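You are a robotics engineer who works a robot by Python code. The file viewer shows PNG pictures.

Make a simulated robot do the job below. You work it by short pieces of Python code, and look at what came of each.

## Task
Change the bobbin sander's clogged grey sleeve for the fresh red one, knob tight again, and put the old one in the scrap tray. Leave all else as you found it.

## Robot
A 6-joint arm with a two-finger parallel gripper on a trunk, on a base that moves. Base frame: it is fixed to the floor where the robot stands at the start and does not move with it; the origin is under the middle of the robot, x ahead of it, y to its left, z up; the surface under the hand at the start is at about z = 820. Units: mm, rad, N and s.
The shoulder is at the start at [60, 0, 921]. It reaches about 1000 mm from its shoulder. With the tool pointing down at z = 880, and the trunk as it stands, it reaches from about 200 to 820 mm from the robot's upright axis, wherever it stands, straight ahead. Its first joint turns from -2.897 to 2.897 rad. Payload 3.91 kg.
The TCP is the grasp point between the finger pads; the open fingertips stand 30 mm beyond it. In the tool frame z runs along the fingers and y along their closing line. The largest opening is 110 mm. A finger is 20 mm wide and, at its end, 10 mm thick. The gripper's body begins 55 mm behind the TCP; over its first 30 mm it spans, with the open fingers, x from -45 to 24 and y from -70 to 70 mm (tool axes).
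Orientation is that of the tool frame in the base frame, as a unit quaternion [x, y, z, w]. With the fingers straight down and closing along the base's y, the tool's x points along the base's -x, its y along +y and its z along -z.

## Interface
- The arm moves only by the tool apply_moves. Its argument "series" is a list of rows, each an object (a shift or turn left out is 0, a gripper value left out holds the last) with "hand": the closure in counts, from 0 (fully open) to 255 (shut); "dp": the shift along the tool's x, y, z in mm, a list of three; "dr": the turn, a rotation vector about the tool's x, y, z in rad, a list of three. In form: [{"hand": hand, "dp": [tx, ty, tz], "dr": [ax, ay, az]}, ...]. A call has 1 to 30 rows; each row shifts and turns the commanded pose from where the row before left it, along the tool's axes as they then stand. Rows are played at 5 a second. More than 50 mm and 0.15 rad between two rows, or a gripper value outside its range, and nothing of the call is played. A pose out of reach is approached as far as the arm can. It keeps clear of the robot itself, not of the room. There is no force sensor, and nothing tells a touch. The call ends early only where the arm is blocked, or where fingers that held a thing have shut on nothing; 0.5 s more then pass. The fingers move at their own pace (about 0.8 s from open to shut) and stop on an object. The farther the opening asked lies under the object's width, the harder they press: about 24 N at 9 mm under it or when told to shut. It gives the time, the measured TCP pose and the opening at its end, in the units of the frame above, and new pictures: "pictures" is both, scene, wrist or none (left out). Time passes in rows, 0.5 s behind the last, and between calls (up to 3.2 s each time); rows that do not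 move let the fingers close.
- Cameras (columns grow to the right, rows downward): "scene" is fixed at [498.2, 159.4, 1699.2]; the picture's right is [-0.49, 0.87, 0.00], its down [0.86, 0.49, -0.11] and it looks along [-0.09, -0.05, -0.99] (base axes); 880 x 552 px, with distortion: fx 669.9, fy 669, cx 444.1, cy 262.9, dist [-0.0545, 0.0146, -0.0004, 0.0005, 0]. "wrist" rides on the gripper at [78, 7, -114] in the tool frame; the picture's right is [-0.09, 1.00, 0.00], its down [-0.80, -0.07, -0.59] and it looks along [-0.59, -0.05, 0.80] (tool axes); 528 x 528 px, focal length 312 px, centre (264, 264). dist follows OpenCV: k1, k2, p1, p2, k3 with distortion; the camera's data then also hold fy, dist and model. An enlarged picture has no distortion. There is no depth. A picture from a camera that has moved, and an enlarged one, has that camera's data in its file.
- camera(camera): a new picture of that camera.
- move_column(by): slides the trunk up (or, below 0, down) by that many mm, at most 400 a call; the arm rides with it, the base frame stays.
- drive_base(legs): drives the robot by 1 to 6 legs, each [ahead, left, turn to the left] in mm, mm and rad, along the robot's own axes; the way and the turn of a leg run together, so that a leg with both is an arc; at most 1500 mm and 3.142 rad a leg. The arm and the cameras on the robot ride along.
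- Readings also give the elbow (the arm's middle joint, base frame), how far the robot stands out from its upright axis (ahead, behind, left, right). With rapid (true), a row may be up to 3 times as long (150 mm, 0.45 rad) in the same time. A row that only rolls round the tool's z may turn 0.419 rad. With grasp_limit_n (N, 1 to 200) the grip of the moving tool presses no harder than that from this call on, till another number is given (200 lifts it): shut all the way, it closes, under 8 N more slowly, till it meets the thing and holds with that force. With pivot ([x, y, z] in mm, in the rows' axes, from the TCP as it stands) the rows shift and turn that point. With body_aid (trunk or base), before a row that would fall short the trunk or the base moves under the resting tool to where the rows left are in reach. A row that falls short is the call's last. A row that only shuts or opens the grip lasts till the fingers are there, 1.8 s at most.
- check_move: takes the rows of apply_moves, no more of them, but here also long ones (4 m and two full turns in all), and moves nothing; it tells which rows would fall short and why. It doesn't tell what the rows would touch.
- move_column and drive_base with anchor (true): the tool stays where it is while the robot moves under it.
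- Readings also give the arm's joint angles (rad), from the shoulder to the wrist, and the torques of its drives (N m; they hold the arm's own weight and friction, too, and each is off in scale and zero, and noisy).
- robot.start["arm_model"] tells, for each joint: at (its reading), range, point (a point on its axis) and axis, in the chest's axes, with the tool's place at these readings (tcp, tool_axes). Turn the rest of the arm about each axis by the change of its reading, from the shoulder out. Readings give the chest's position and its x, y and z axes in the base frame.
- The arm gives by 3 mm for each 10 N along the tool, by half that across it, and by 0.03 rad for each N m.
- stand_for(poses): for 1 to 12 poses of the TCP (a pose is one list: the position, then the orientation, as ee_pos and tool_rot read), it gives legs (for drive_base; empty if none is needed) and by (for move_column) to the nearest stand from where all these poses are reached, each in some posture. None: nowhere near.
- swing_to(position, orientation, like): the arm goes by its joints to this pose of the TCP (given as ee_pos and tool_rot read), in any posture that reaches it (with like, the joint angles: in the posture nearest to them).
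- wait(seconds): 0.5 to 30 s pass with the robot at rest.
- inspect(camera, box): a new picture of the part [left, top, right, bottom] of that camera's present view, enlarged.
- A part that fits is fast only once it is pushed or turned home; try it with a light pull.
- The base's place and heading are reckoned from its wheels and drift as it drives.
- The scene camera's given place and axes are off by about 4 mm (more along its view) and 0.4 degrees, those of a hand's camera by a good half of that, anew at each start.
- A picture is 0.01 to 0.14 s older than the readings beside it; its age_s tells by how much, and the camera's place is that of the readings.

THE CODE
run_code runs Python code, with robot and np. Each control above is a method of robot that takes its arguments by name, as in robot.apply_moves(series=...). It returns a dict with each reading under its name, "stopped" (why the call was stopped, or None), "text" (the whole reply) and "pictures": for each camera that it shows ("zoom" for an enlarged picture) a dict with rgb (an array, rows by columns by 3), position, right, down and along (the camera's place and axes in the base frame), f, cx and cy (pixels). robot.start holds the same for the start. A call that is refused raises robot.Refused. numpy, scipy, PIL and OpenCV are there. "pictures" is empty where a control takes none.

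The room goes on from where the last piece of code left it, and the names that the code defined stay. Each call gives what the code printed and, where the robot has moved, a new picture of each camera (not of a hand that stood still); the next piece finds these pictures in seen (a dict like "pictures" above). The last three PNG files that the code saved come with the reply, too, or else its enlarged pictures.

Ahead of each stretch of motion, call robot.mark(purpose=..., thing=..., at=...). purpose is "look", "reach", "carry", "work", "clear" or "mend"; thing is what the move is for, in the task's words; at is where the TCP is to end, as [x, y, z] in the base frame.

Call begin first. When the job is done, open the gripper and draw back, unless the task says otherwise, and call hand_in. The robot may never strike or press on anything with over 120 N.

Request:
begin()

```text
The code runs in /workdir/runs/start0.
time_s: 0.0
ee_pos: [483.4, -131.0, 1073.2]
tool_rot: [0.0, 1.0, -0.001, -0.001]
gripper_width: 110.2
joint angles: [0.152, 0.304, 0.0, 1.319, 0.0, 1.518, -0.152]
joint torques: [0.06, -12.5, -0.67, -11.62, -0.89, 0.07, 0.02]
elbow: [139.2, -16.0, 1347.7]
trunk travel left (down, up): [-336.0, 204.0]
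robot x, y, heading: [-0.3, 0.1, 0.0]
stands out: [531.0, 280.0, 280.0, 280.0]
chest position: [-0.5, -0.5, 921.0]
chest axes: [[1.0, 0.0, -0.0007], [0.0, 1.0, 0.0003], [0.0007, -0.0003, 1.0]]
at 0 s; pictures: scene, wrist
```

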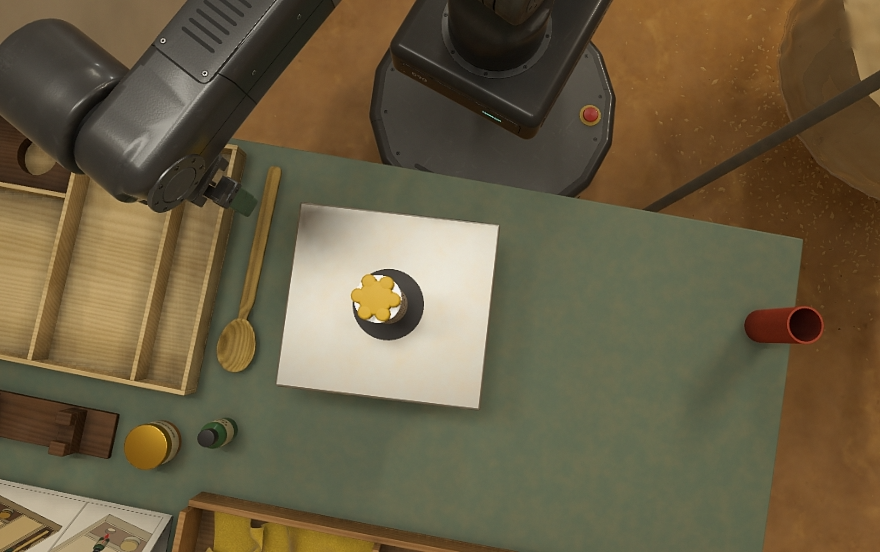

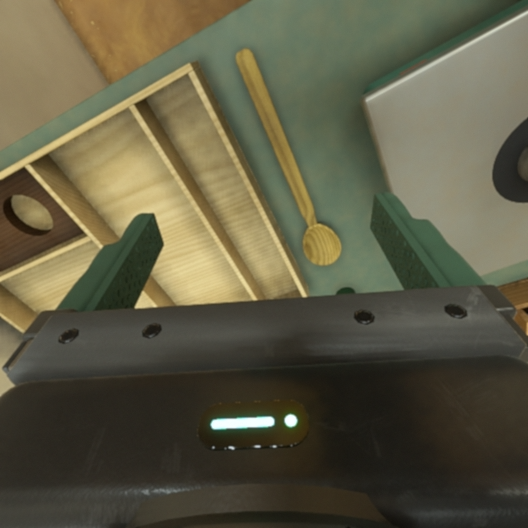

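```python
print(robot.start.keys())
print(robot.start['arm_model'])
print(robot.start['text'])
for k,v in robot.start['pictures'].items():
    print(k,{a:b for a,b in v.items() if a!='rgb'})
r=robot.inspect(camera='scene',box=[320,240,460,360])
print(r['text'])
r2=robot.inspect(camera='scene',box=[720,270,860,380])
r3=robot.inspect(camera='scene',box=[120,400,560,552])
```

```text
dict_keys(['stopped', 'text', 'time_s', 'ee_pos', 'tool_rot', 'gripper_width', 'joint angles', 'joint torques', 'elbow', 'trunk travel left (down, up)', 'robot x, y, heading', 'stands out', 'chest position', 'chest axes', 'pictures', 'arm_model'])
{'at': [0.15202, 0.30386, 0.0, 1.31877, 0.0, 1.51913, -0.15202], 'range': [[-2.86234, 2.86234], [-1.46608, 2.05949], [0.0, 0.0], [0.03491, 2.6529], [-2.86234, 2.86234], [-2.00713, 2.00713], [-3.00197, 3.00197]], 'point': [[59.5, 0.2, -179.8], [59.4, 0.2, 0.2], [97.4, -5.6, 123.3], [139.1, -11.9, 425.5], [250.3, -28.9, 369.7], [482.1, -130.3, 357.2], [482.1, -130.3, 287.2]], 'axis': [[0.0007, -0.0003, -1.0], [0.1514, 0.9885, -0.0002], [0.0, 0.0, 0.0], [0.1514, 0.9885, -0.0002], [0.9872, -0.1513, -0.051], [0.1514, 0.9885, -0.0002], [0.0006, -0.0003, -1.0]], 'slides': [False, False, False, False, False, False, False], 'tcp': [482.2, -130.4, 152.2], 'tool_axes': [[-1.0, 0.0001, -0.0006], [0.0001, 1.0, -0.0003], [0.0006, -0.0003, -1.0]]}
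time_s: 0.0
ee_pos: [483.4, -131.0, 1073.2]
tool_rot: [0.0, 1.0, -0.001, -0.001]
gripper_width: 110.2
joint angles: [0.152, 0.304, 0.0, 1.319, 0.0, 1.518, -0.152]
joint torques: [0.06, -12.5, -0.67, -11.62, -0.89, 0.07, 0.02]
elbow: [139.2, -16.0, 1347.7]
trunk travel left (down, up): [-336.0, 204.0]
robot x, y, heading: [-0.3, 0.1, 0.0]
stands out: [531.0, 280.0, 280.0, 280.0]
chest position: [-0.5, -0.5, 921.0]
chest axes: [[1.0, 0.0, -0.0007], [0.0, 1.0, 0.0003], [0.0007, -0.0003, 1.0]]
scene {'position': array([ 498.2,  159.4, 1699.2]), 'right': array([-0.494 ,  0.8694,  0.    ]), 'down': array([ 0.8645,  0.4913, -0.1061]), 'along': array([-0.0923, -0.0524, -0.9944]), 'f': 669.9, 'cx': 444.1, 'cy': 262.9, 'fy': 669.0, 'dist': array([-0.0545,  0.0146, -0.0004,  0.0005,  0.    ]), 'model': 'radial', 'age_s': 0.029}
wrist {'position': array([ 407.4, -124.4, 1184.8]), 'right': array([ 8.840e-02,  9.961e-01, -9.000e-04]), 'down': array([ 0.8014, -0.0705,  0.5939]), 'along': array([ 0.5915, -0.0532, -0.8046]), 'f': 312.3, 'cx': 264.0, 'cy': 264.0, 'age_s': 0.04}
4.55 times; it has an f, cx and cy of its own
at 0 s; pictures: 002_zoom.png, 003_zoom.png, 004_zoom.png
```

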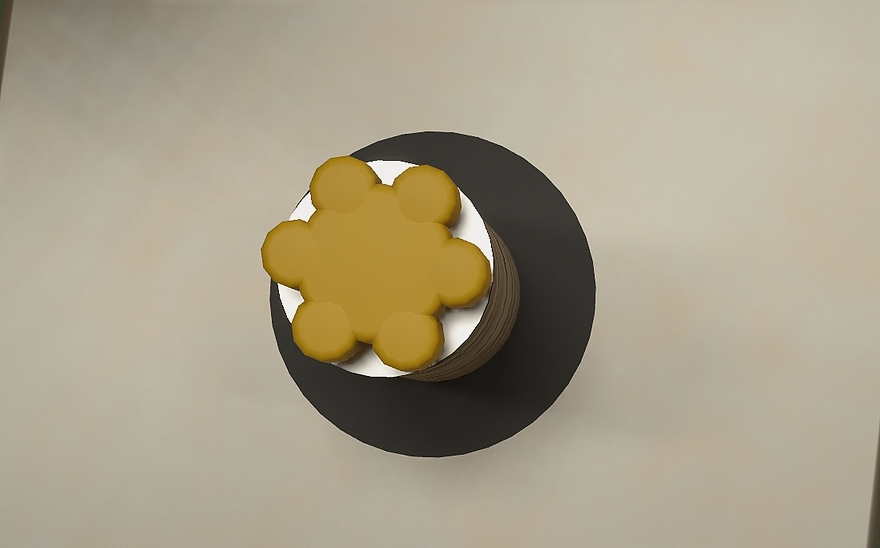

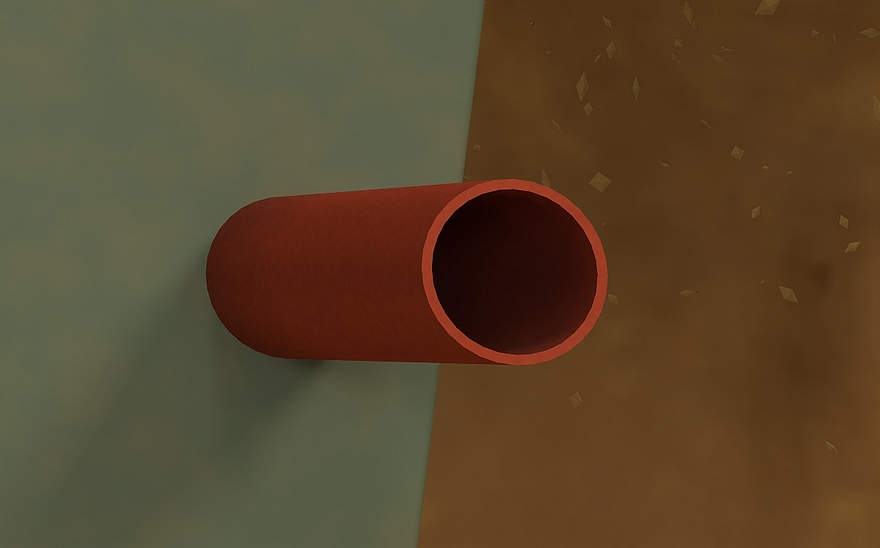

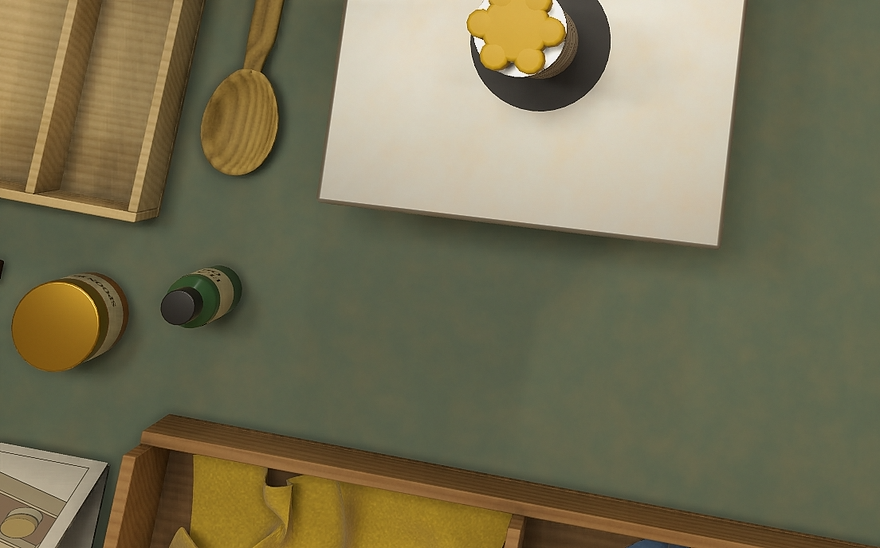

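```python
Z1=r['pictures']['zoom'];Z2=r2['pictures']['zoom']
for z in (Z1,Z2): print({a:b for a,b in z.items() if a!='rgb'}, z['rgb'].shape)
a=robot.inspect(camera='scene',box=[0,100,300,400])
b=robot.inspect(camera='scene',box=[0,370,300,552])
c=robot.inspect(camera='wrist',box=[300,0,528,300])
```

```text
{'position': array([ 498.2,  159.4, 1699.2]), 'right': array([-0.494 ,  0.8694,  0.    ]), 'down': array([ 0.8645,  0.4913, -0.1061]), 'along': array([-0.0923, -0.0524, -0.9944]), 'f': 3048.9, 'cx': 687.1, 'cy': 104.4, 'age_s': 0.029} (548, 880, 3)
{'position': array([ 498.2,  159.4, 1699.2]), 'right': array([-0.494 ,  0.8694,  0.    ]), 'down': array([ 0.8645,  0.4913, -0.1061]), 'along': array([-0.0923, -0.0524, -0.9944]), 'f': 3264.1, 'cx': -1271.7, 'cy': -35.4, 'age_s': 0.029} (548, 880, 3)
at 0 s; pictures: 005_zoom.png, 006_zoom.png, 007_zoom.png
```

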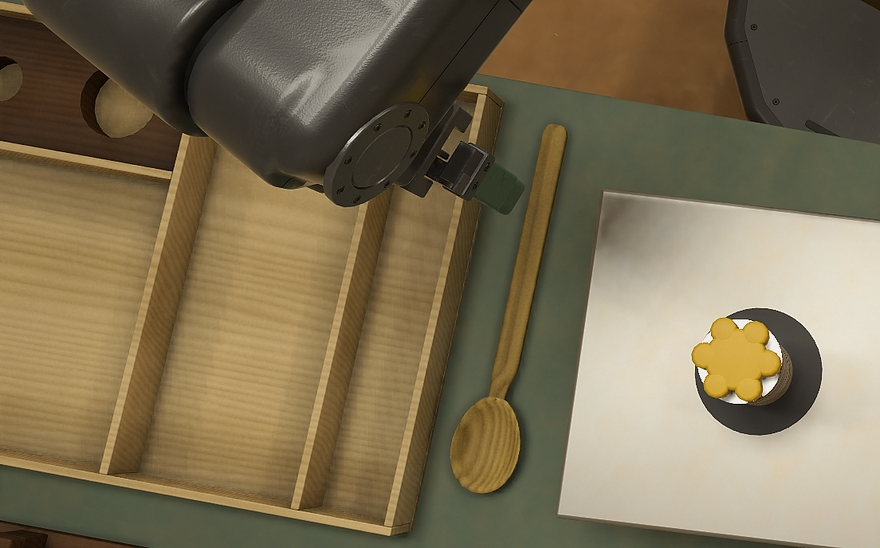

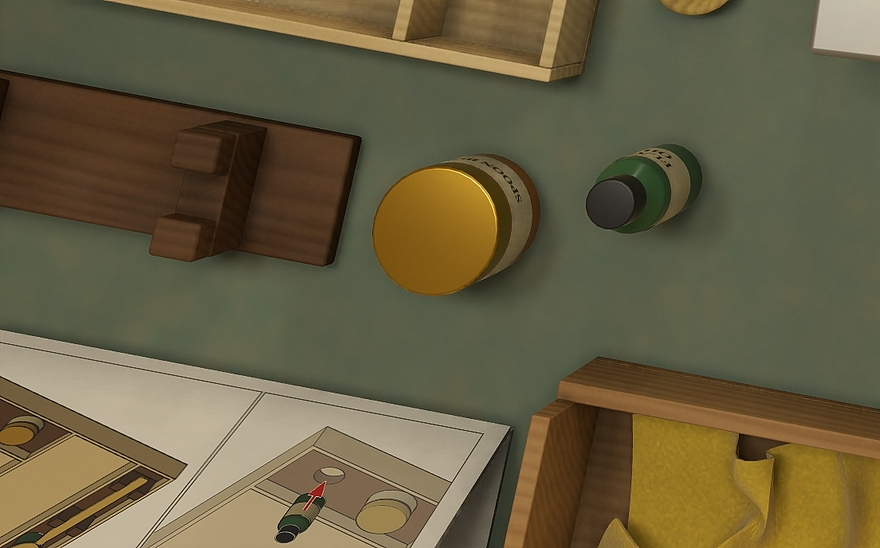

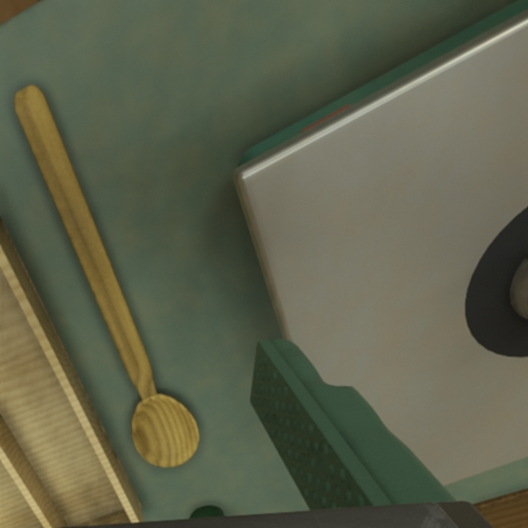

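```python
a=robot.inspect(camera='scene',box=[160,470,560,552])
b=robot.inspect(camera='scene',box=[560,0,880,260])
c=robot.inspect(camera='scene',box=[0,0,880,552])
print({k:v for k,v in c['pictures']['zoom'].items() if k!='rgb'})
```

```text
{'position': array([ 498.2,  159.4, 1699.2]), 'right': array([-0.494 ,  0.8694,  0.    ]), 'down': array([ 0.8645,  0.4913, -0.1061]), 'along': array([-0.0923, -0.0524, -0.9944]), 'f': 644.7, 'cx': 444.7, 'cy': 260.6, 'age_s': 0.029}
at 0 s; pictures: 008_zoom.png, 009_zoom.png, 010_zoom.png
```

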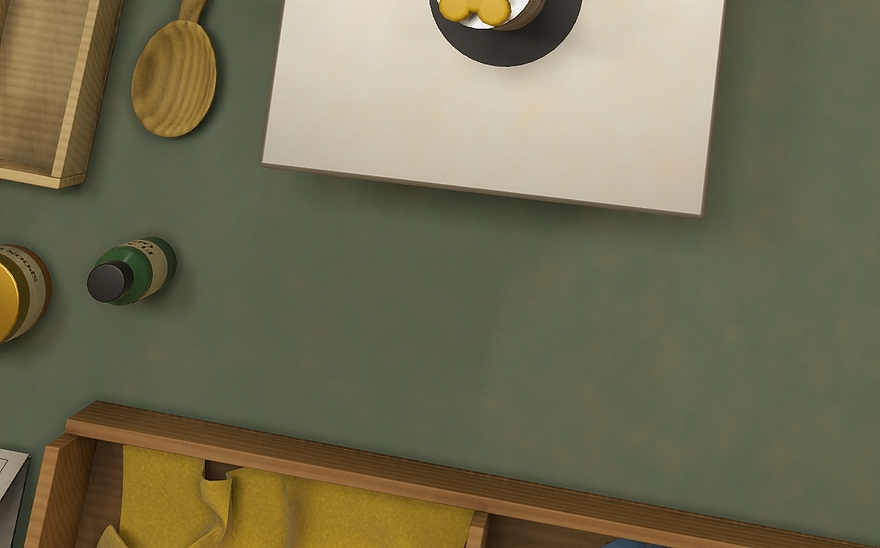

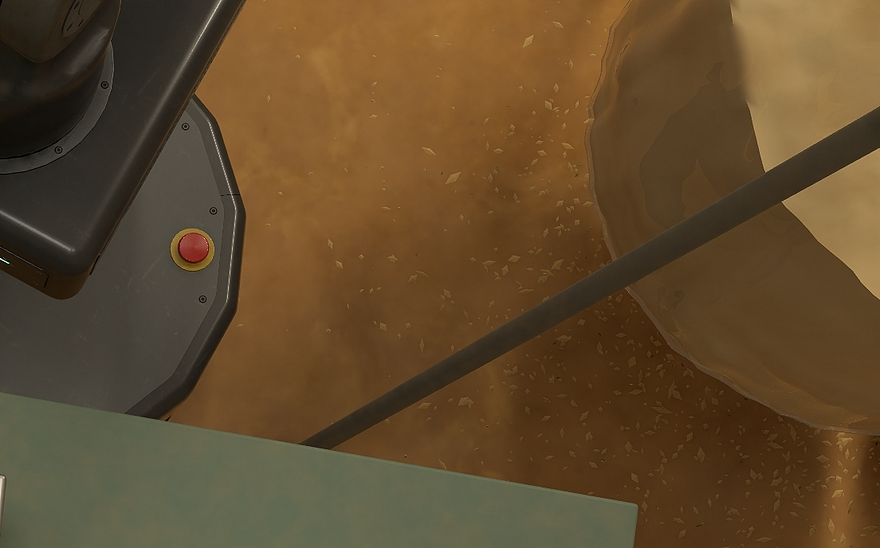

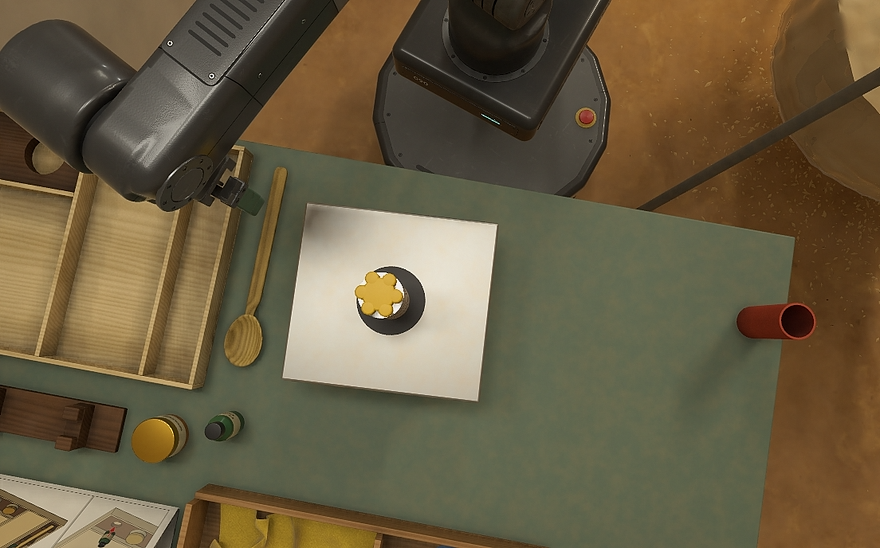

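```python
import cv2
from PIL import Image, ImageDraw
from scipy.spatial.transform import Rotation as Rot, Slerp
from scipy.optimize import least_squares
np.set_printoptions(precision=3,suppress=True)
def ray(c,u,v):
    x=(u-c['cx'])/c['f']; y=(v-c['cy'])/c.get('fy',c['f'])
    if 'dist' in c:
        K=np.array([[c['f'],0,c['cx']],[0,c['fy'],c['cy']],[0,0,1.]])
        x,y=cv2.undistortPoints(np.array([[[u,v]]],float),K,np.array(c['dist']))[0,0]
    return np.array(c['right'])*x+np.array(c['down'])*y+np.array(c['along'])
def atz(c,u,v,z):
    d=ray(c,u,v); p=np.array(c['position']); return p+d*(z-p[2])/d[2]
def proj(c,P):
    P=np.atleast_2d(P)-np.array(c['position'])
    M=np.array([c['right'],c['down'],c['along']]); q=P@M.T
    x=q[:,0]/q[:,2]; y=q[:,1]/q[:,2]
    if 'dist' in c:
        k1,k2,p1,p2,k3=c['dist']; r2=x*x+y*y; s=1+k1*r2+k2*r2*r2
        x,y=x*s+2*p1*x*y+p2*(r2+2*x*x), y*s+p1*(r2+2*y*y)+2*p2*x*y
    return np.c_[x*c['f']+c['cx'],y*c.get('fy',c['f'])+c['cy']]
R0=Rot.from_quat([0,1,0,0])
def ori(yaw,tilt=0.):
    # yaw about base z; tilt>0 swings the fingers toward where the hand camera looks
    return Rot.from_euler('z',yaw)*Rot.from_euler('y',-tilt)*R0
last=robot.start
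def pose(): return np.array(last['ee_pos'],float),Rot.from_quat(last['tool_rot'])
def rows_from(poses,p0,Rr0,hands=None):
    rows=[];p,R=p0,Rr0
    for i,(q,Q) in enumerate(poses):
        row={'dp':[float(x) for x in R.inv().apply(np.array(q)-p)],'dr':[float(x) for x in (R.inv()*Q).as_rotvec()]}
        if hands is not None and hands[i] is not None: row['hand']=int(hands[i])
        rows.append(row);p,R=np.array(q),Q
    return rows
def show(r):
    for k in ('stopped','time_s','ee_pos','tool_rot','gripper_width','joint angles','joint torques'): print(k,r.get(k))
S=robot.start['pictures']['scene']
for n,uv,z in [('edgeL',(243,141),820),('corner',(802,238),820),('edgeR',(763,550),820),('backtray',(200,494),870),('backtray2',(510,550),870),
  ('s1',(302,204),900),('s2',(499,224),900),('s3',(479,409),900),('s4',(276,385),900)]:
    print(n,atz(S,*uv,z))
print('red base',atz(Z2,287,278,820),'top',atz(Z2,514.5,272,932))
W=robot.start['pictures']['wrist']
def tri(obs):
    A=np.zeros((3,3));b=np.zeros(3)
    for c,u,v in obs:
        d=ray(c,u,v);d/=np.linalg.norm(d);M=np.eye(3)-np.outer(d,d);A+=M;b+=M@np.array(c['position'])
    P=np.linalg.solve(A,b)
    return P,[proj(c,P)[0]-[u,v] for c,u,v in obs]
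print('sander corner',tri([(S,302,204),(W,363,97)]))
print('spoon end',tri([(S,274,168),(W,244,50)]))
print('box corner',tri([(S,237,145),(W,192,63)]))
for z in (880,900,1000,1020,1040): print(z,atz(Z1,432,294,z),atz(Z1,385,268,z),atz(Z1,375,262,z))
```

```text
edgeL [ 406.654 -206.115  820.   ]
corner [149.773 514.638 820.   ]
edgeR [537.594 653.769 820.   ]
backtray [814.257  -2.65  870.   ]
backtray2 [684.4   356.297 870.   ]
s1 [446.674 -68.4   900.   ]
s2 [350.136 151.554 900.   ]
s3 [554.159 238.414 900.   ]
s4 [648.819  16.223 900.   ]
red base [283.609 518.169 820.   ] top [283.396 518.122 932.   ]
sander corner (array([449.313, -57.988, 936.93 ]), [array([-0.148,  0.117]), array([ 0.171, -0.408])])
spoon end (array([ 418.603, -144.533,  833.872]), [array([ 0.434, -0.302]), array([-0.187,  0.794])])
box corner (array([ 421.344, -185.173,  880.269]), [array([-0.165,  0.074]), array([ 0.131, -0.379])])
880 [500.486  81.989 880.   ] [500.687  67.509 880.   ] [500.621  64.362 880.   ]
900 [500.43   83.879 900.   ] [500.626  69.753 900.   ] [500.562  66.682 900.   ]
1000 [ 500.151   93.329 1000.   ] [ 500.322   80.97  1000.   ] [ 500.266   78.283 1000.   ]
1020 [ 500.095   95.218 1020.   ] [ 500.262   83.213 1020.   ] [ 500.207   80.604 1020.   ]
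1040 [ 500.039   97.108 1040.   ] [ 500.201   85.457 1040.   ] [ 500.148   82.924 1040.   ]
at 0 s; pictures: none, as the robot has not moved
```

```python
def ease(n,ramp=2):
    w=np.array([min(1,(i+1)/(ramp+1),(n-i)/(ramp+1)) for i in range(n)]); return np.cumsum(w)/w.sum()
def bez(P,s):
    P=[np.array(p,float) for p in P]
    while len(P)>1: P=[(1-s)*a+s*b for a,b in zip(P[:-1],P[1:])]
    return P[0]
def plan(fn,vmax=38,wmax=0.14,ramp=2,start=None):
    p0,Q0=start if start is not None else pose()
    ss=np.linspace(0,1,401); ps=[fn(s) for s in ss]
    c=np.r_[0,np.cumsum([max(np.linalg.norm(b[0]-a[0])/vmax,(a[1].inv()*b[1]).magnitude()/wmax,1e-9) for a,b in zip(ps[:-1],ps[1:])])]
    for n in range(1,200):
        e=ease(n,ramp)
        if np.max(np.diff(np.r_[0,e]))*c[-1]<=1: break
    return [fn(np.interp(x*c[-1],c,ss)) for x in e]
def path(ctrl,Q1,**k):
    p0,Q0=k.get('start') or pose(); sl=Slerp([0,1],Rot.concatenate([Q0,Q1]))
    return plan(lambda s:(bez([p0]+list(ctrl),s),sl(float(np.clip(s,0,1)))),**k)
def play(poses,hands=None,pictures='both',check=True,**k):
    global last
    rows=rows_from(poses,*pose(),hands)
    assert len(rows)<=30,len(rows)
    last=robot.apply_moves(series=rows,pictures=pictures,**k); show(last); return last
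tgt=[470,-40,1230]
ps=path([[483,-125,1180],tgt],ori(-0.25,0.45))
print(len(ps),robot.check_move(series=rows_from(ps,*pose()))['text'])
robot.mark(purpose='look',thing='scrap tray, on the way to the knob',at=tgt)
L1=play(ps)
```

```text
8 every row is in reach
stopped None
time_s 2.1
ee_pos [470.1, -39.9, 1229.3]
tool_rot [0.125, 0.967, -0.027, 0.221]
gripper_width 110.2
joint angles [-0.145, 0.026, 0.0, 1.264, -0.169, 1.435, 0.389]
joint torques [0.79, -5.69, -0.33, -11.89, -0.91, -0.39, 0.0]
at 2 s; pictures: scene, wrist
```

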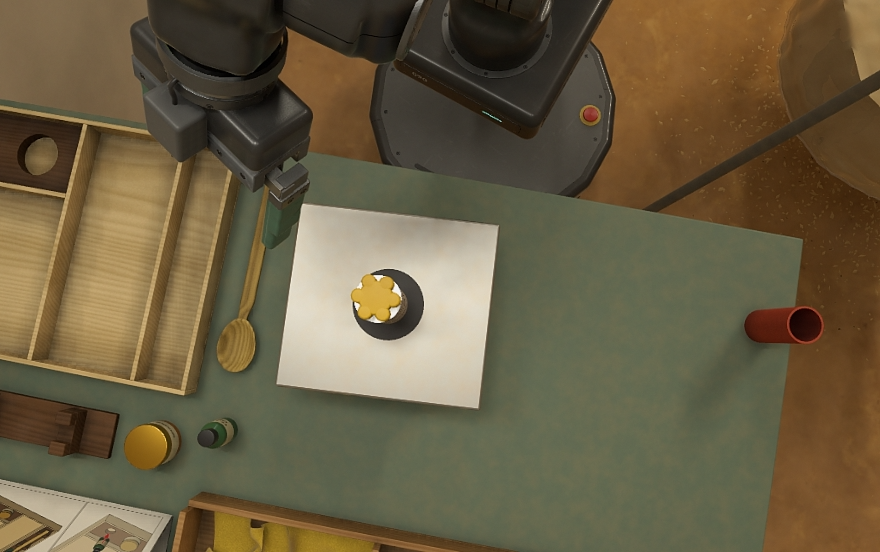

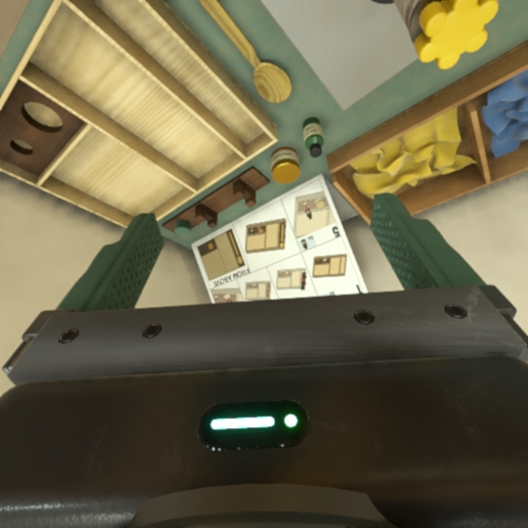

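```python
W1=L1['pictures']['wrist']
a=robot.inspect(camera='wrist',box=[380,0,528,130]);WZ1=a['pictures']['zoom']
b=robot.inspect(camera='wrist',box=[320,40,528,260])
c=robot.inspect(camera='wrist',box=[180,160,380,320])
for uv,z in [((0,170),880),((160,235),820),((528,180),870),((528,42),870),((528,300),0),((0,360),0)]: print(uv,atz(W1,*uv,z))
```

```text
(0, 170) [ 593.82  -553.209  880.   ]
(160, 235) [ 944.881 -484.605  820.   ]
(528, 180) [998.023 366.707 870.   ]
(528, 42) [685.303 264.449 870.   ]
(528, 300) [4947.887 1981.887    0.   ]
(0, 360) [ 4273.682 -6339.409     0.   ]
at 2 s; pictures: 014_zoom.png, 015_zoom.png, 016_zoom.png
```

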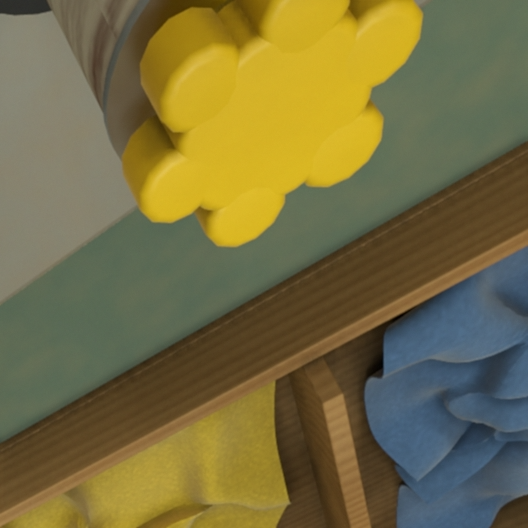

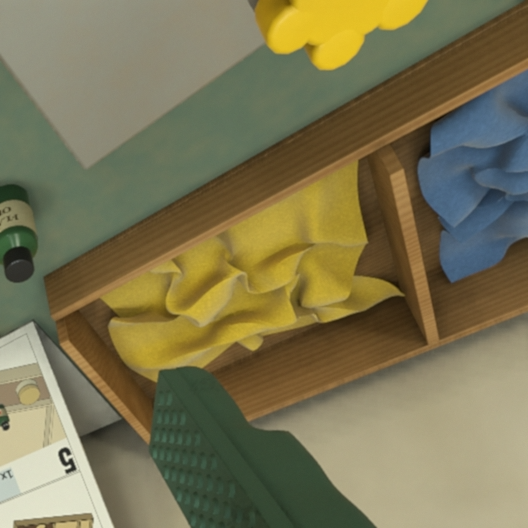

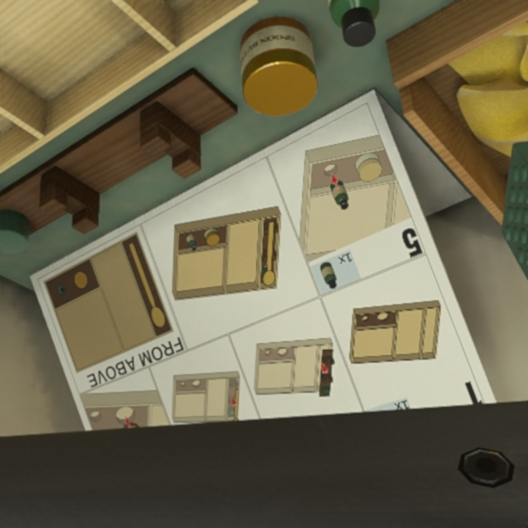

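```python
tgt=[492,35,1200]
ps=path([tgt],ori(1.45,0.45))
print(len(ps),robot.check_move(series=rows_from(ps,*pose()))['text'])
robot.mark(purpose='look',thing='scrap tray and spindle, on the way to the knob',at=tgt)
L2=play(ps);W2=L2['pictures']['wrist']
```

```text
15 every row is in reach
stopped None
time_s 5.6
ee_pos [490.6, 35.5, 1199.6]
tool_rot [-0.649, 0.728, 0.147, 0.166]
gripper_width 110.2
joint angles [-0.016, 0.236, 0.0, 1.026, 0.454, 1.791, -1.321]
joint torques [-0.01, -12.09, -0.22, -11.46, -0.39, -0.1, 0.03]
at 6 s; pictures: scene, wrist
```

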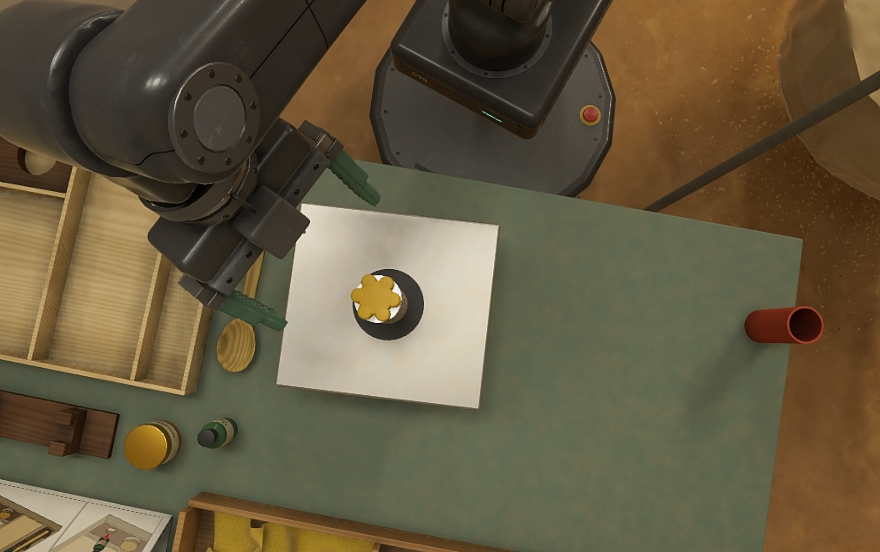

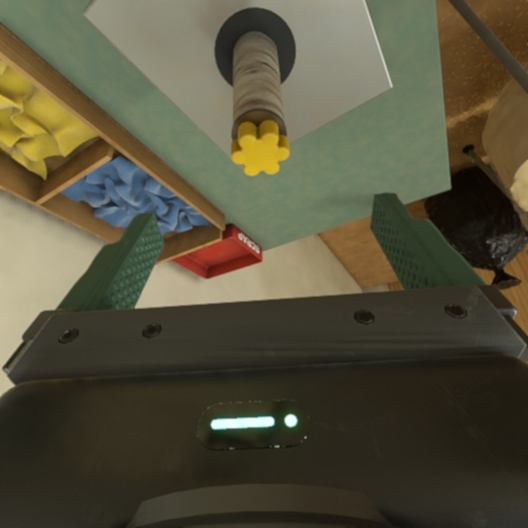

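```python
a=robot.inspect(camera='wrist',box=[215,95,305,185]);WZ2=a['pictures']['zoom']
b=robot.inspect(camera='wrist',box=[160,190,280,310]);WT2=b['pictures']['zoom']
c=robot.inspect(camera='wrist',box=[205,0,305,100]);WB2=c['pictures']['zoom']
print({k:v for k,v in WZ2.items() if k!='rgb'})
```

```text
{'position': array([ 471.1,  -81.7, 1269.2]), 'right': array([-0.981,  0.193,  0.036]), 'down': array([0.121, 0.453, 0.883]), 'along': array([ 0.154,  0.87 , -0.468]), 'f': 1832.1, 'cx': 287.5, 'cy': 991.5, 'age_s': 0.027}
at 6 s; pictures: 020_zoom.png, 021_zoom.png, 022_zoom.png
```

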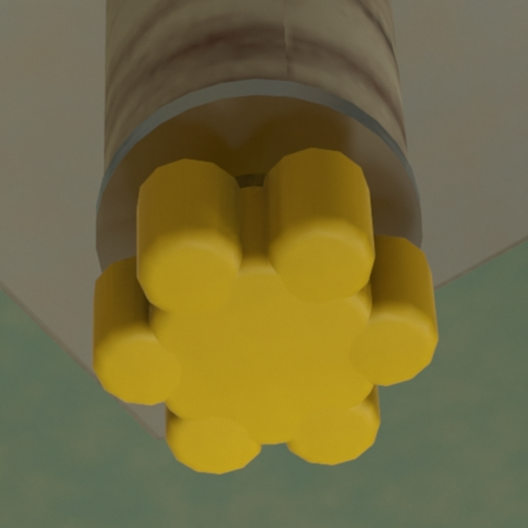

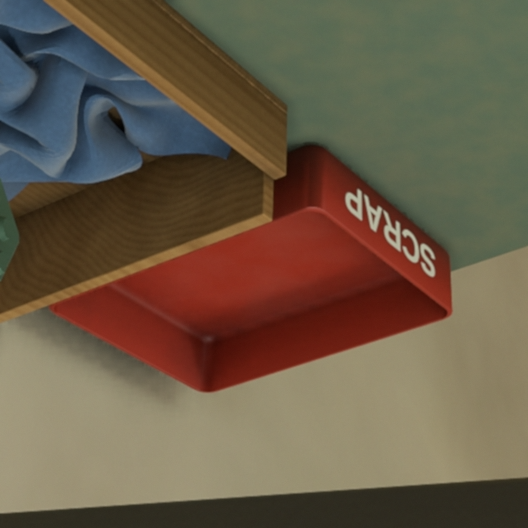

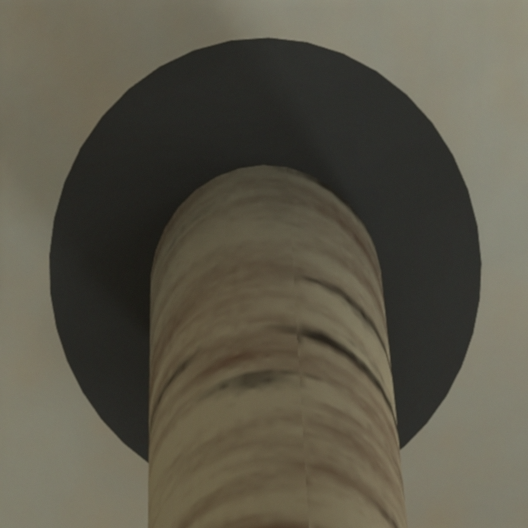

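```python
sc=[(342,185),(425,195),(457,271),(406,341),(321,331),(291,254)]
wr=[(388,342),(330,425),(215,433),(138,362),(190,272),(322,258)]
for sh in range(6):
    out=[tri([(Z1,*sc[i]),(WZ2,*wr[(i+sh)%6])]) for i in range(6)]
    e=np.mean([np.abs(o[1]).mean() for o in out])
    if e<15:
        P=np.array([o[0] for o in out]);print(sh,e,P,P.mean(0)); d=P-P.mean(0); print(np.degrees(np.arctan2(d[:,1],d[:,0])),np.linalg.norm(d,axis=1))
print('corner',tri([(S,499,224),(W2,392,87)]),tri([(S,276,385),(W2,84,14),(W1,344,110)]))
def fitcirc(obs,x0):
    def res(x):
        return np.concatenate([[np.linalg.norm(atz(c,u,v,x[2])[:2]-x[:2])-x[3] for u,v in pts] for c,pts in obs])
    s=least_squares(res,x0);return s.x,s.fun
print('insert',fitcirc([(Z1,[(432,131),(596,294),(432,457),(269,300)]),(WB2,[(266,38),(50,262),(481,262),(148,462),(401,449)])],[500,87,937,40]))
print('washer top',fitcirc([(Z1,[(385,160),(494,268),(385,377),(278,285)]),(WZ2,[(258,95),(97,245),(422,235),(150,133),(365,130)])],[500,87,1057,24]))
print('tray bottom',atz(WT2,322,143,820),atz(WT2,450,252,820))
for z in (860,870,880):
    print(z,[atz(WT2,*uv,z) for uv in [(320,208),(452,316),(205,392),(50,308)]])
print('bin',atz(WT2,287,105,820),[atz(WT2,286,175,z) for z in (870,880,890)])
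print('table corner',atz(W2,451,189,820))
# pole
for uv in [(453,0),(528,90)]: d=ray(W2,*uv); print(np.degrees(np.arctan2(d[1],d[0])),d)
for uv in [(650,207),(878,77)]: d=ray(S,*uv); print(np.degrees(np.arctan2(d[1],d[0])),d)
n1=np.cross(ray(S,650,207),ray(S,878,77))
for uv in [(453,0),(528,90)]:
    d=ray(W2,*uv);t=(S['position']-W2['position'])@n1/(d@n1);print('pole',W2['position']+t*d)
```

```text
5 1.323898197052383 [[ 490.311   74.367 1084.332]
 [ 484.054   89.897 1083.737]
 [ 494.085  103.158 1083.096]
 [ 510.629  101.345 1082.651]
 [ 517.309   85.579 1083.895]
 [ 507.008   72.55  1084.563]] [ 500.566   87.816 1083.713]
[-127.326  172.818  112.9     53.358   -7.61   -67.12 ] [16.924 16.643 16.666 16.895 16.893 16.592]
corner (array([361.382, 152.519, 946.56 ]), [array([-0.717,  2.181]), array([ 2.636, -0.656])]) (array([639.668,  24.233, 945.459]), [array([ 0.23 , -0.561]), array([-1.141, -1.856]), array([1.184, 0.108])])
insert (array([500.823,  88.53 , 949.596,  39.693]), array([ 0.977,  0.883, -0.36 ,  0.038, -0.352,  0.083, -0.977,  0.251,
       -0.543]))
washer top (array([ 500.581,   88.141, 1063.295,   22.391]), array([ 0.643,  0.504, -0.169, -0.07 ,  0.236, -0.075, -0.673,  0.129,
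       -0.525]))
tray bottom [650.454 521.977 820.   ] [604.774 655.011 820.   ]
860 [array([652.318, 526.007, 860.   ]), array([607.104, 666.184, 860.   ]), array([793.941, 730.495, 860.   ]), array([841.905, 592.866, 860.   ])]
870 [array([647.889, 511.156, 870.   ]), array([603.781, 647.907, 870.   ]), array([786.052, 710.647, 870.   ]), array([832.843, 576.381, 870.   ])]
880 [array([643.461, 496.305, 880.   ]), array([600.457, 629.63 , 880.   ]), array([778.162, 690.798, 880.   ]), array([823.782, 559.896, 880.   ])]
bin [658.867 484.293 820.   ] [array([655.998, 477.141, 870.   ]), array([651.366, 463.142, 880.   ]), array([646.735, 449.143, 890.   ])]
table corner [155.958 516.829 820.   ]
131.8750269931038 [-0.542  0.604 -1.193]
133.52955936849327 [-0.742  0.781 -0.93 ]
151.1484547197066 [-0.317  0.175 -0.985]
149.99869854055274 [-0.666  0.384 -0.964]
pole [ 15.759 426.231 266.685]
pole [-59.429 476.783 604.732]
at 6 s; pictures: none, as the robot has not moved
```

```python
def cnt(w): return int(round(np.clip((110-w)/110*255,0,255)))
def ypath(ctrl,y0,t0,y1,t1,**k):
    p0,Q0=k.get('start') or pose(); E=(ori(y0,t0).inv()*Q0).as_rotvec()
    return plan(lambda s:(bez([p0]+list(ctrl),s),ori(y0+(y1-y0)*s,t0+(t1-t0)*s)*Rot.from_rotvec(E*(1-s))),**k)
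C=np.array([500.6,88.0]); Y0=np.radians(-127.2)
tgt=[C[0],C[1],1132]
ps=ypath([[C[0],C[1],1185],tgt],1.45,0.45,Y0,0,wmax=0.148,ramp=1)
print(len(ps),robot.check_move(series=rows_from(ps,*pose()))['text'])
robot.mark(purpose='reach',thing='knob',at=[C[0],C[1],1098])
n=len(ps)
L3=play(ps,hands=[None]*(n-8)+[cnt(66)]*8);W3=L3['pictures']['wrist']
u,v=proj(W3,[C[0],C[1],1075])[0]
WZ3=robot.inspect(camera='wrist',box=[int(u-65),int(v-65),int(u+65),int(v+65)])['pictures']['zoom']
```

```text
27 every row is in reach
stopped None
time_s 12.2
ee_pos [500.2, 87.8, 1131.8]
tool_rot [0.895, 0.445, -0.001, 0.0]
gripper_width 66.0
joint angles [-0.344, 0.302, 0.0, 1.154, -0.002, 1.686, 2.562]
joint torques [0.57, -12.54, -0.59, -11.58, -0.8, 0.09, -0.02]
at 12 s; pictures: scene, wrist, 025_zoom.png
```

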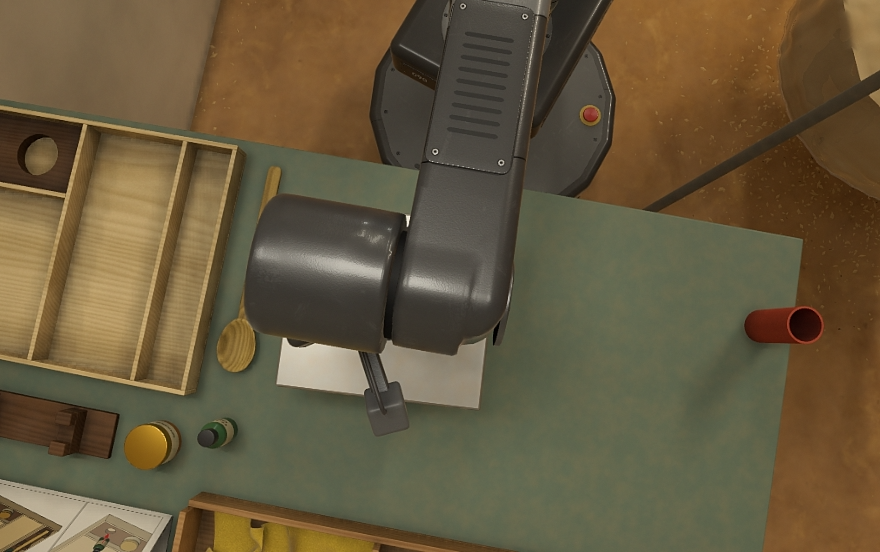

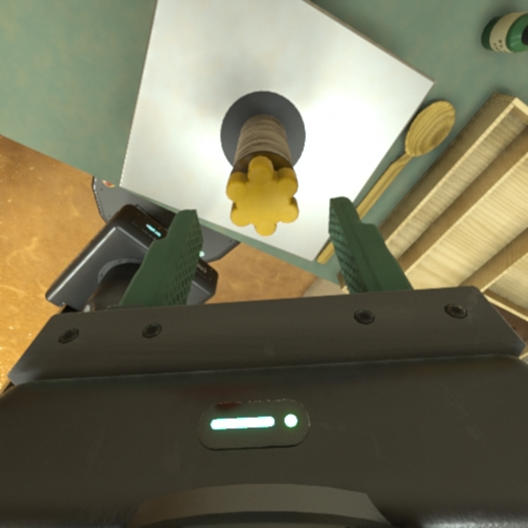

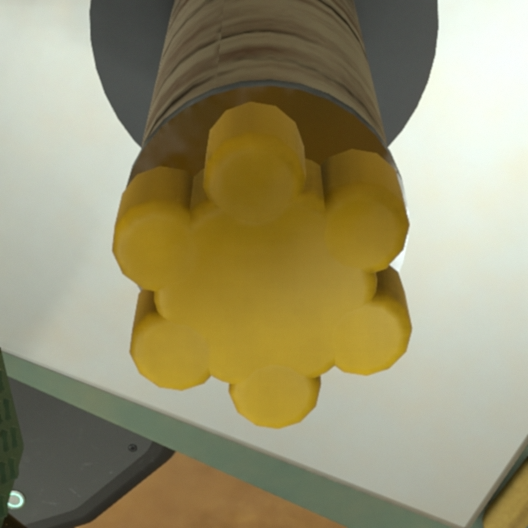

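```python
FL=robot.inspect(camera='wrist',box=[140,195,230,285])['pictures']['zoom']
FR=robot.inspect(camera='wrist',box=[305,185,395,275])['pictures']['zoom']
WB3=robot.inspect(camera='wrist',box=[210,80,320,190])['pictures']['zoom']
def circ(c,r,z,n=72):
    a=np.linspace(0,2*np.pi,n+1);return np.c_[c[0]+r*np.cos(a),c[1]+r*np.sin(a),np.full(n+1,z)]
def over(c,curves,name=None,scale=1,gain=1.):
    im=Image.fromarray(np.clip(c['rgb']*gain,0,255).astype(np.uint8)); im=im.resize((int(im.width*scale),int(im.height*scale)),Image.BICUBIC);d=ImageDraw.Draw(im)
    for i,P in enumerate(curves):
        d.line([tuple(x) for x in proj(c,P)*scale],fill=['red','cyan','lime','magenta','blue'][i%5],width=1)
    if name: im.save(name)
    return im
def side(ims,name):
    o=Image.new('RGB',(sum(i.width for i in ims),max(i.height for i in ims)));x=0
    for i in ims:o.paste(i,(x,0));x+=i.width
    o.save(name)
p,R=pose()
f=lambda s:p+R.apply([[10,33*s,-20],[10,33*s,30],[-10,33*s,30],[-10,33*s,-20]])
side([over(FL,[f(-1)],gain=1.6),over(FR,[f(1)],gain=1.6)],'f.png')
lob=lambda c,z,a0,r=6.7:[circ(c+16.8*np.array([np.cos(a),np.sin(a)]),r,z) for a in np.radians(a0+60*np.arange(6))]
cur=lob(C,1082,-7.3)+[circ(C,22.4,1063.3),circ(C,39.7,949)]
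side([over(WZ3,cur),over(WZ2,cur),over(WB3,cur)],'k.png')
```

```text
at 12 s; pictures: f.png, k.png
```

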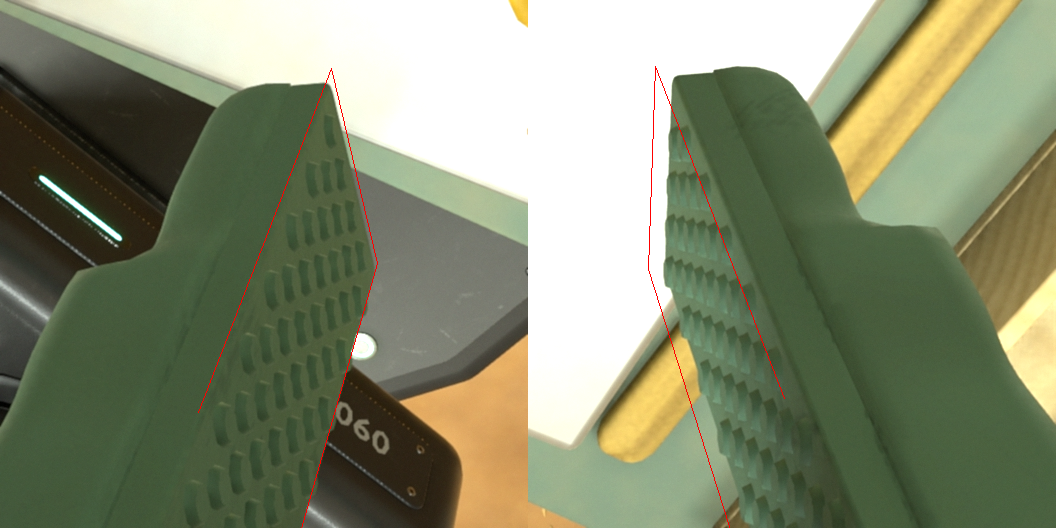

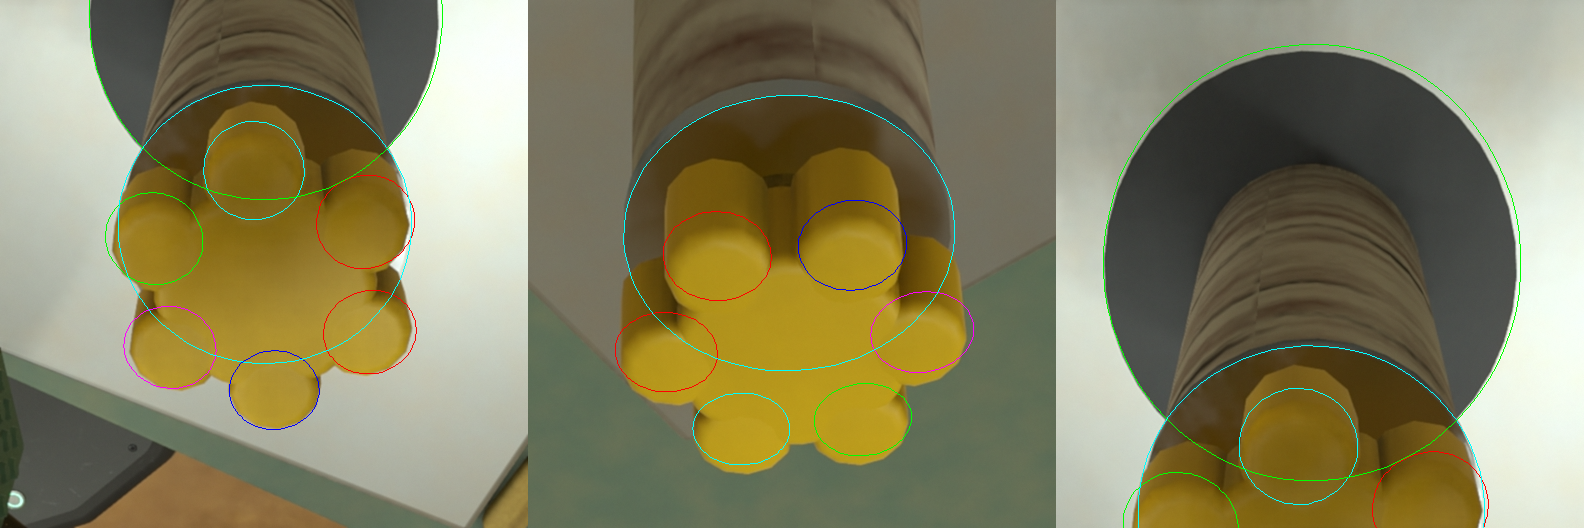

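```python
C=np.array([500.7,88.4]);ZK=1097.5
robot.mark(purpose='reach',thing='knob',at=[*C,ZK])
ps=path([[*C,ZK]],ori(Y0),vmax=16,ramp=1)
L4=play(ps+[ps[-1]],hands=[None]*len(ps)+[255],pictures='wrist');W4=L4['pictures']['wrist']
def wz(P=None,h=75):
    c=robot.camera(camera='wrist')['pictures']['wrist']
    u,v=proj(c,P if P is not None else [*C,1068])[0]
    return robot.inspect(camera='wrist',box=[int(max(0,u-h)),int(max(0,v-h)),int(min(528,u+h)),int(min(528,v+h))])['pictures']['zoom']
WZ4=wz()
robot.mark(purpose='work',thing='knob (unscrew)',at=[*C,ZK])
last=robot.apply_moves(series=[{'dr':[0,0,-a]} for a in (0.08,0.14,0.16,0.14)],pictures='wrist');show(last)
WZ5=wz()
```

```text
stopped None
time_s 14.4
ee_pos [499.1, 88.2, 1101.5]
tool_rot [0.895, 0.446, 0.001, -0.001]
gripper_width 40.5
joint angles [-0.34, 0.307, 0.0, 1.239, 0.003, 1.595, 2.559]
joint torques [1.25, -11.57, -0.1, -12.29, -1.28, -0.53, 0.04]
stopped None
time_s 15.6
ee_pos [499.1, 88.2, 1101.6]
tool_rot [0.753, 0.658, -0.001, -0.002]
gripper_width 40.5
joint angles [-0.342, 0.309, 0.0, 1.237, 0.003, 1.597, 2.047]
joint torques [0.62, -11.16, -0.04, -13.08, -1.1, -1.24, 0.02]
at 16 s; pictures: scene, wrist, 032_zoom.png, 035_zoom.png
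```

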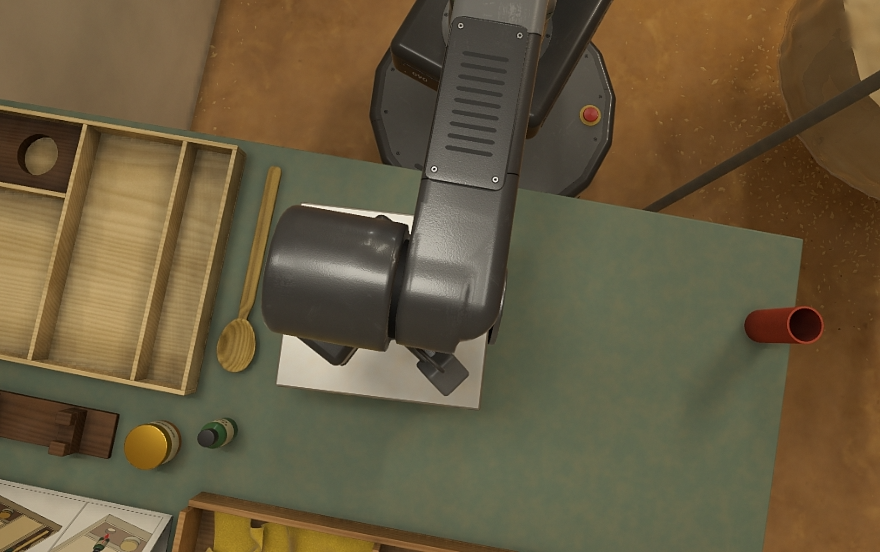

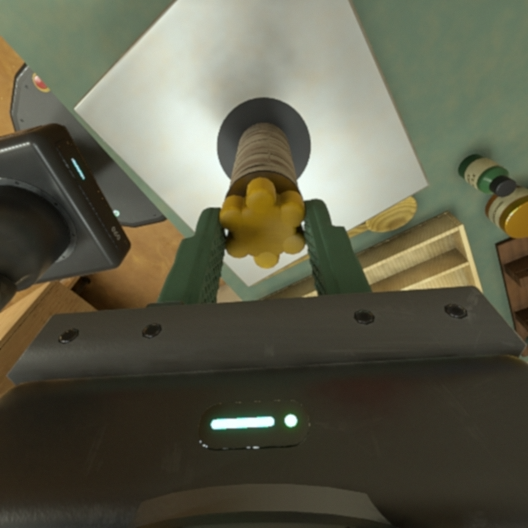

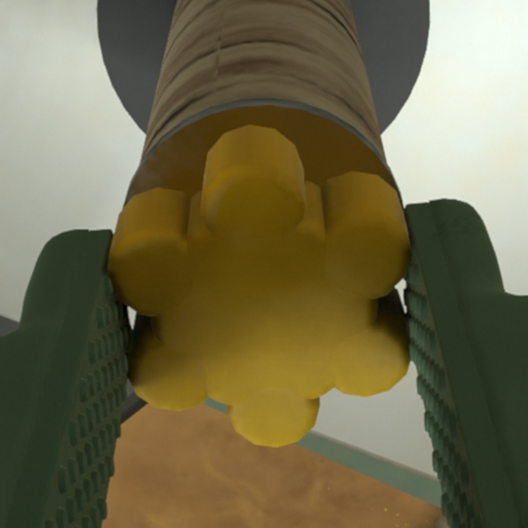

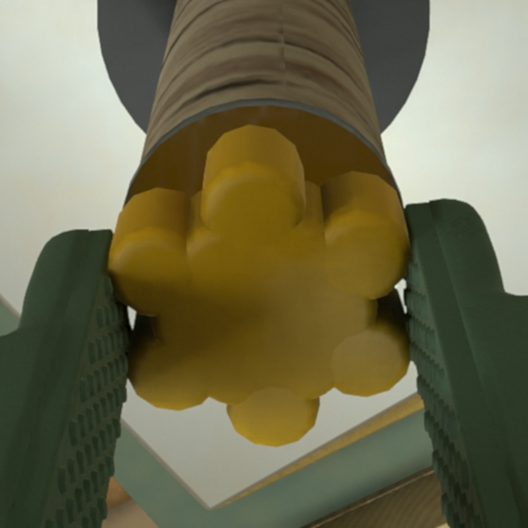

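```python
print(L3['text']);print(last['text'])
W5=last['pictures']['wrist']
last=robot.apply_moves(series=[{'dr':[0,0,-a]} for a in (0.2,0.37,0.37,0.37,0.37,0.37,0.37,0.2)],pictures='wrist');print(last['text'])
W6=last['pictures']['wrist'];L6=last
WZ6=wz()
```

```text
time_s: 12.2
ee_pos: [500.2, 87.8, 1131.8]
tool_rot: [0.895, 0.445, -0.001, 0.0]
gripper_width: 66.0
joint angles: [-0.344, 0.302, 0.0, 1.154, -0.002, 1.686, 2.562]
joint torques: [0.57, -12.54, -0.59, -11.58, -0.8, 0.09, -0.02]
elbow: [133.1, 25.5, 1346.1]
joints allow a turn about the tool's z of: [0.349, -5.411]
trunk travel left (down, up): [-336.0, 204.0]
robot x, y, heading: [-0.3, 0.1, 0.0]
stands out: [577.0, 280.0, 280.0, 280.0]
chest position: [-0.5, 0.0, 921.0]
chest axes: [[1.0, 0.0, -0.0006], [0.0, 1.0, -0.0003], [0.0006, 0.0003, 1.0]]
time_s: 15.6
ee_pos: [499.1, 88.2, 1101.6]
tool_rot: [0.753, 0.658, -0.001, -0.002]
gripper_width: 40.5
joint angles: [-0.342, 0.309, 0.0, 1.237, 0.003, 1.597, 2.047]
joint torques: [0.62, -11.16, -0.04, -13.08, -1.1, -1.24, 0.02]
elbow: [136.4, 29.0, 1347.6]
joints allow a turn about the tool's z of: [0.873, -5.061]
trunk travel left (down, up): [-336.0, 204.0]
robot x, y, heading: [-0.3, 0.1, 0.0]
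stands out: [559.0, 280.0, 280.0, 280.0]
chest position: [-1.5, -0.3, 920.9]
chest axes: [[1.0, 0.0, 0.0001], [0.0, 1.0, -0.0003], [-0.0001, 0.0003, 1.0]]
time_s: 17.5
ee_pos: [499.9, 88.8, 1099.6]
tool_rot: [-0.444, 0.896, 0.001, -0.001]
gripper_width: 40.5
joint angles: [-0.342, 0.309, 0.0, 1.236, 0.0, 1.599, -0.576]
joint torques: [0.56, -10.44, -0.41, -11.6, -0.97, -1.16, 0.1]
elbow: [136.4, 29.0, 1347.6]
joints allow a turn about the tool's z of: [3.491, -2.443]
trunk travel left (down, up): [-336.0, 204.0]
robot x, y, heading: [-0.3, 0.1, 0.0]
stands out: [559.0, 280.0, 280.0, 280.0]
chest position: [-1.5, -0.2, 920.9]
chest axes: [[1.0, 0.0, 0.0001], [0.0, 1.0, -0.0004], [-0.0001, 0.0004, 1.0]]
at 17 s; pictures: scene, wrist, 039_zoom.png
```

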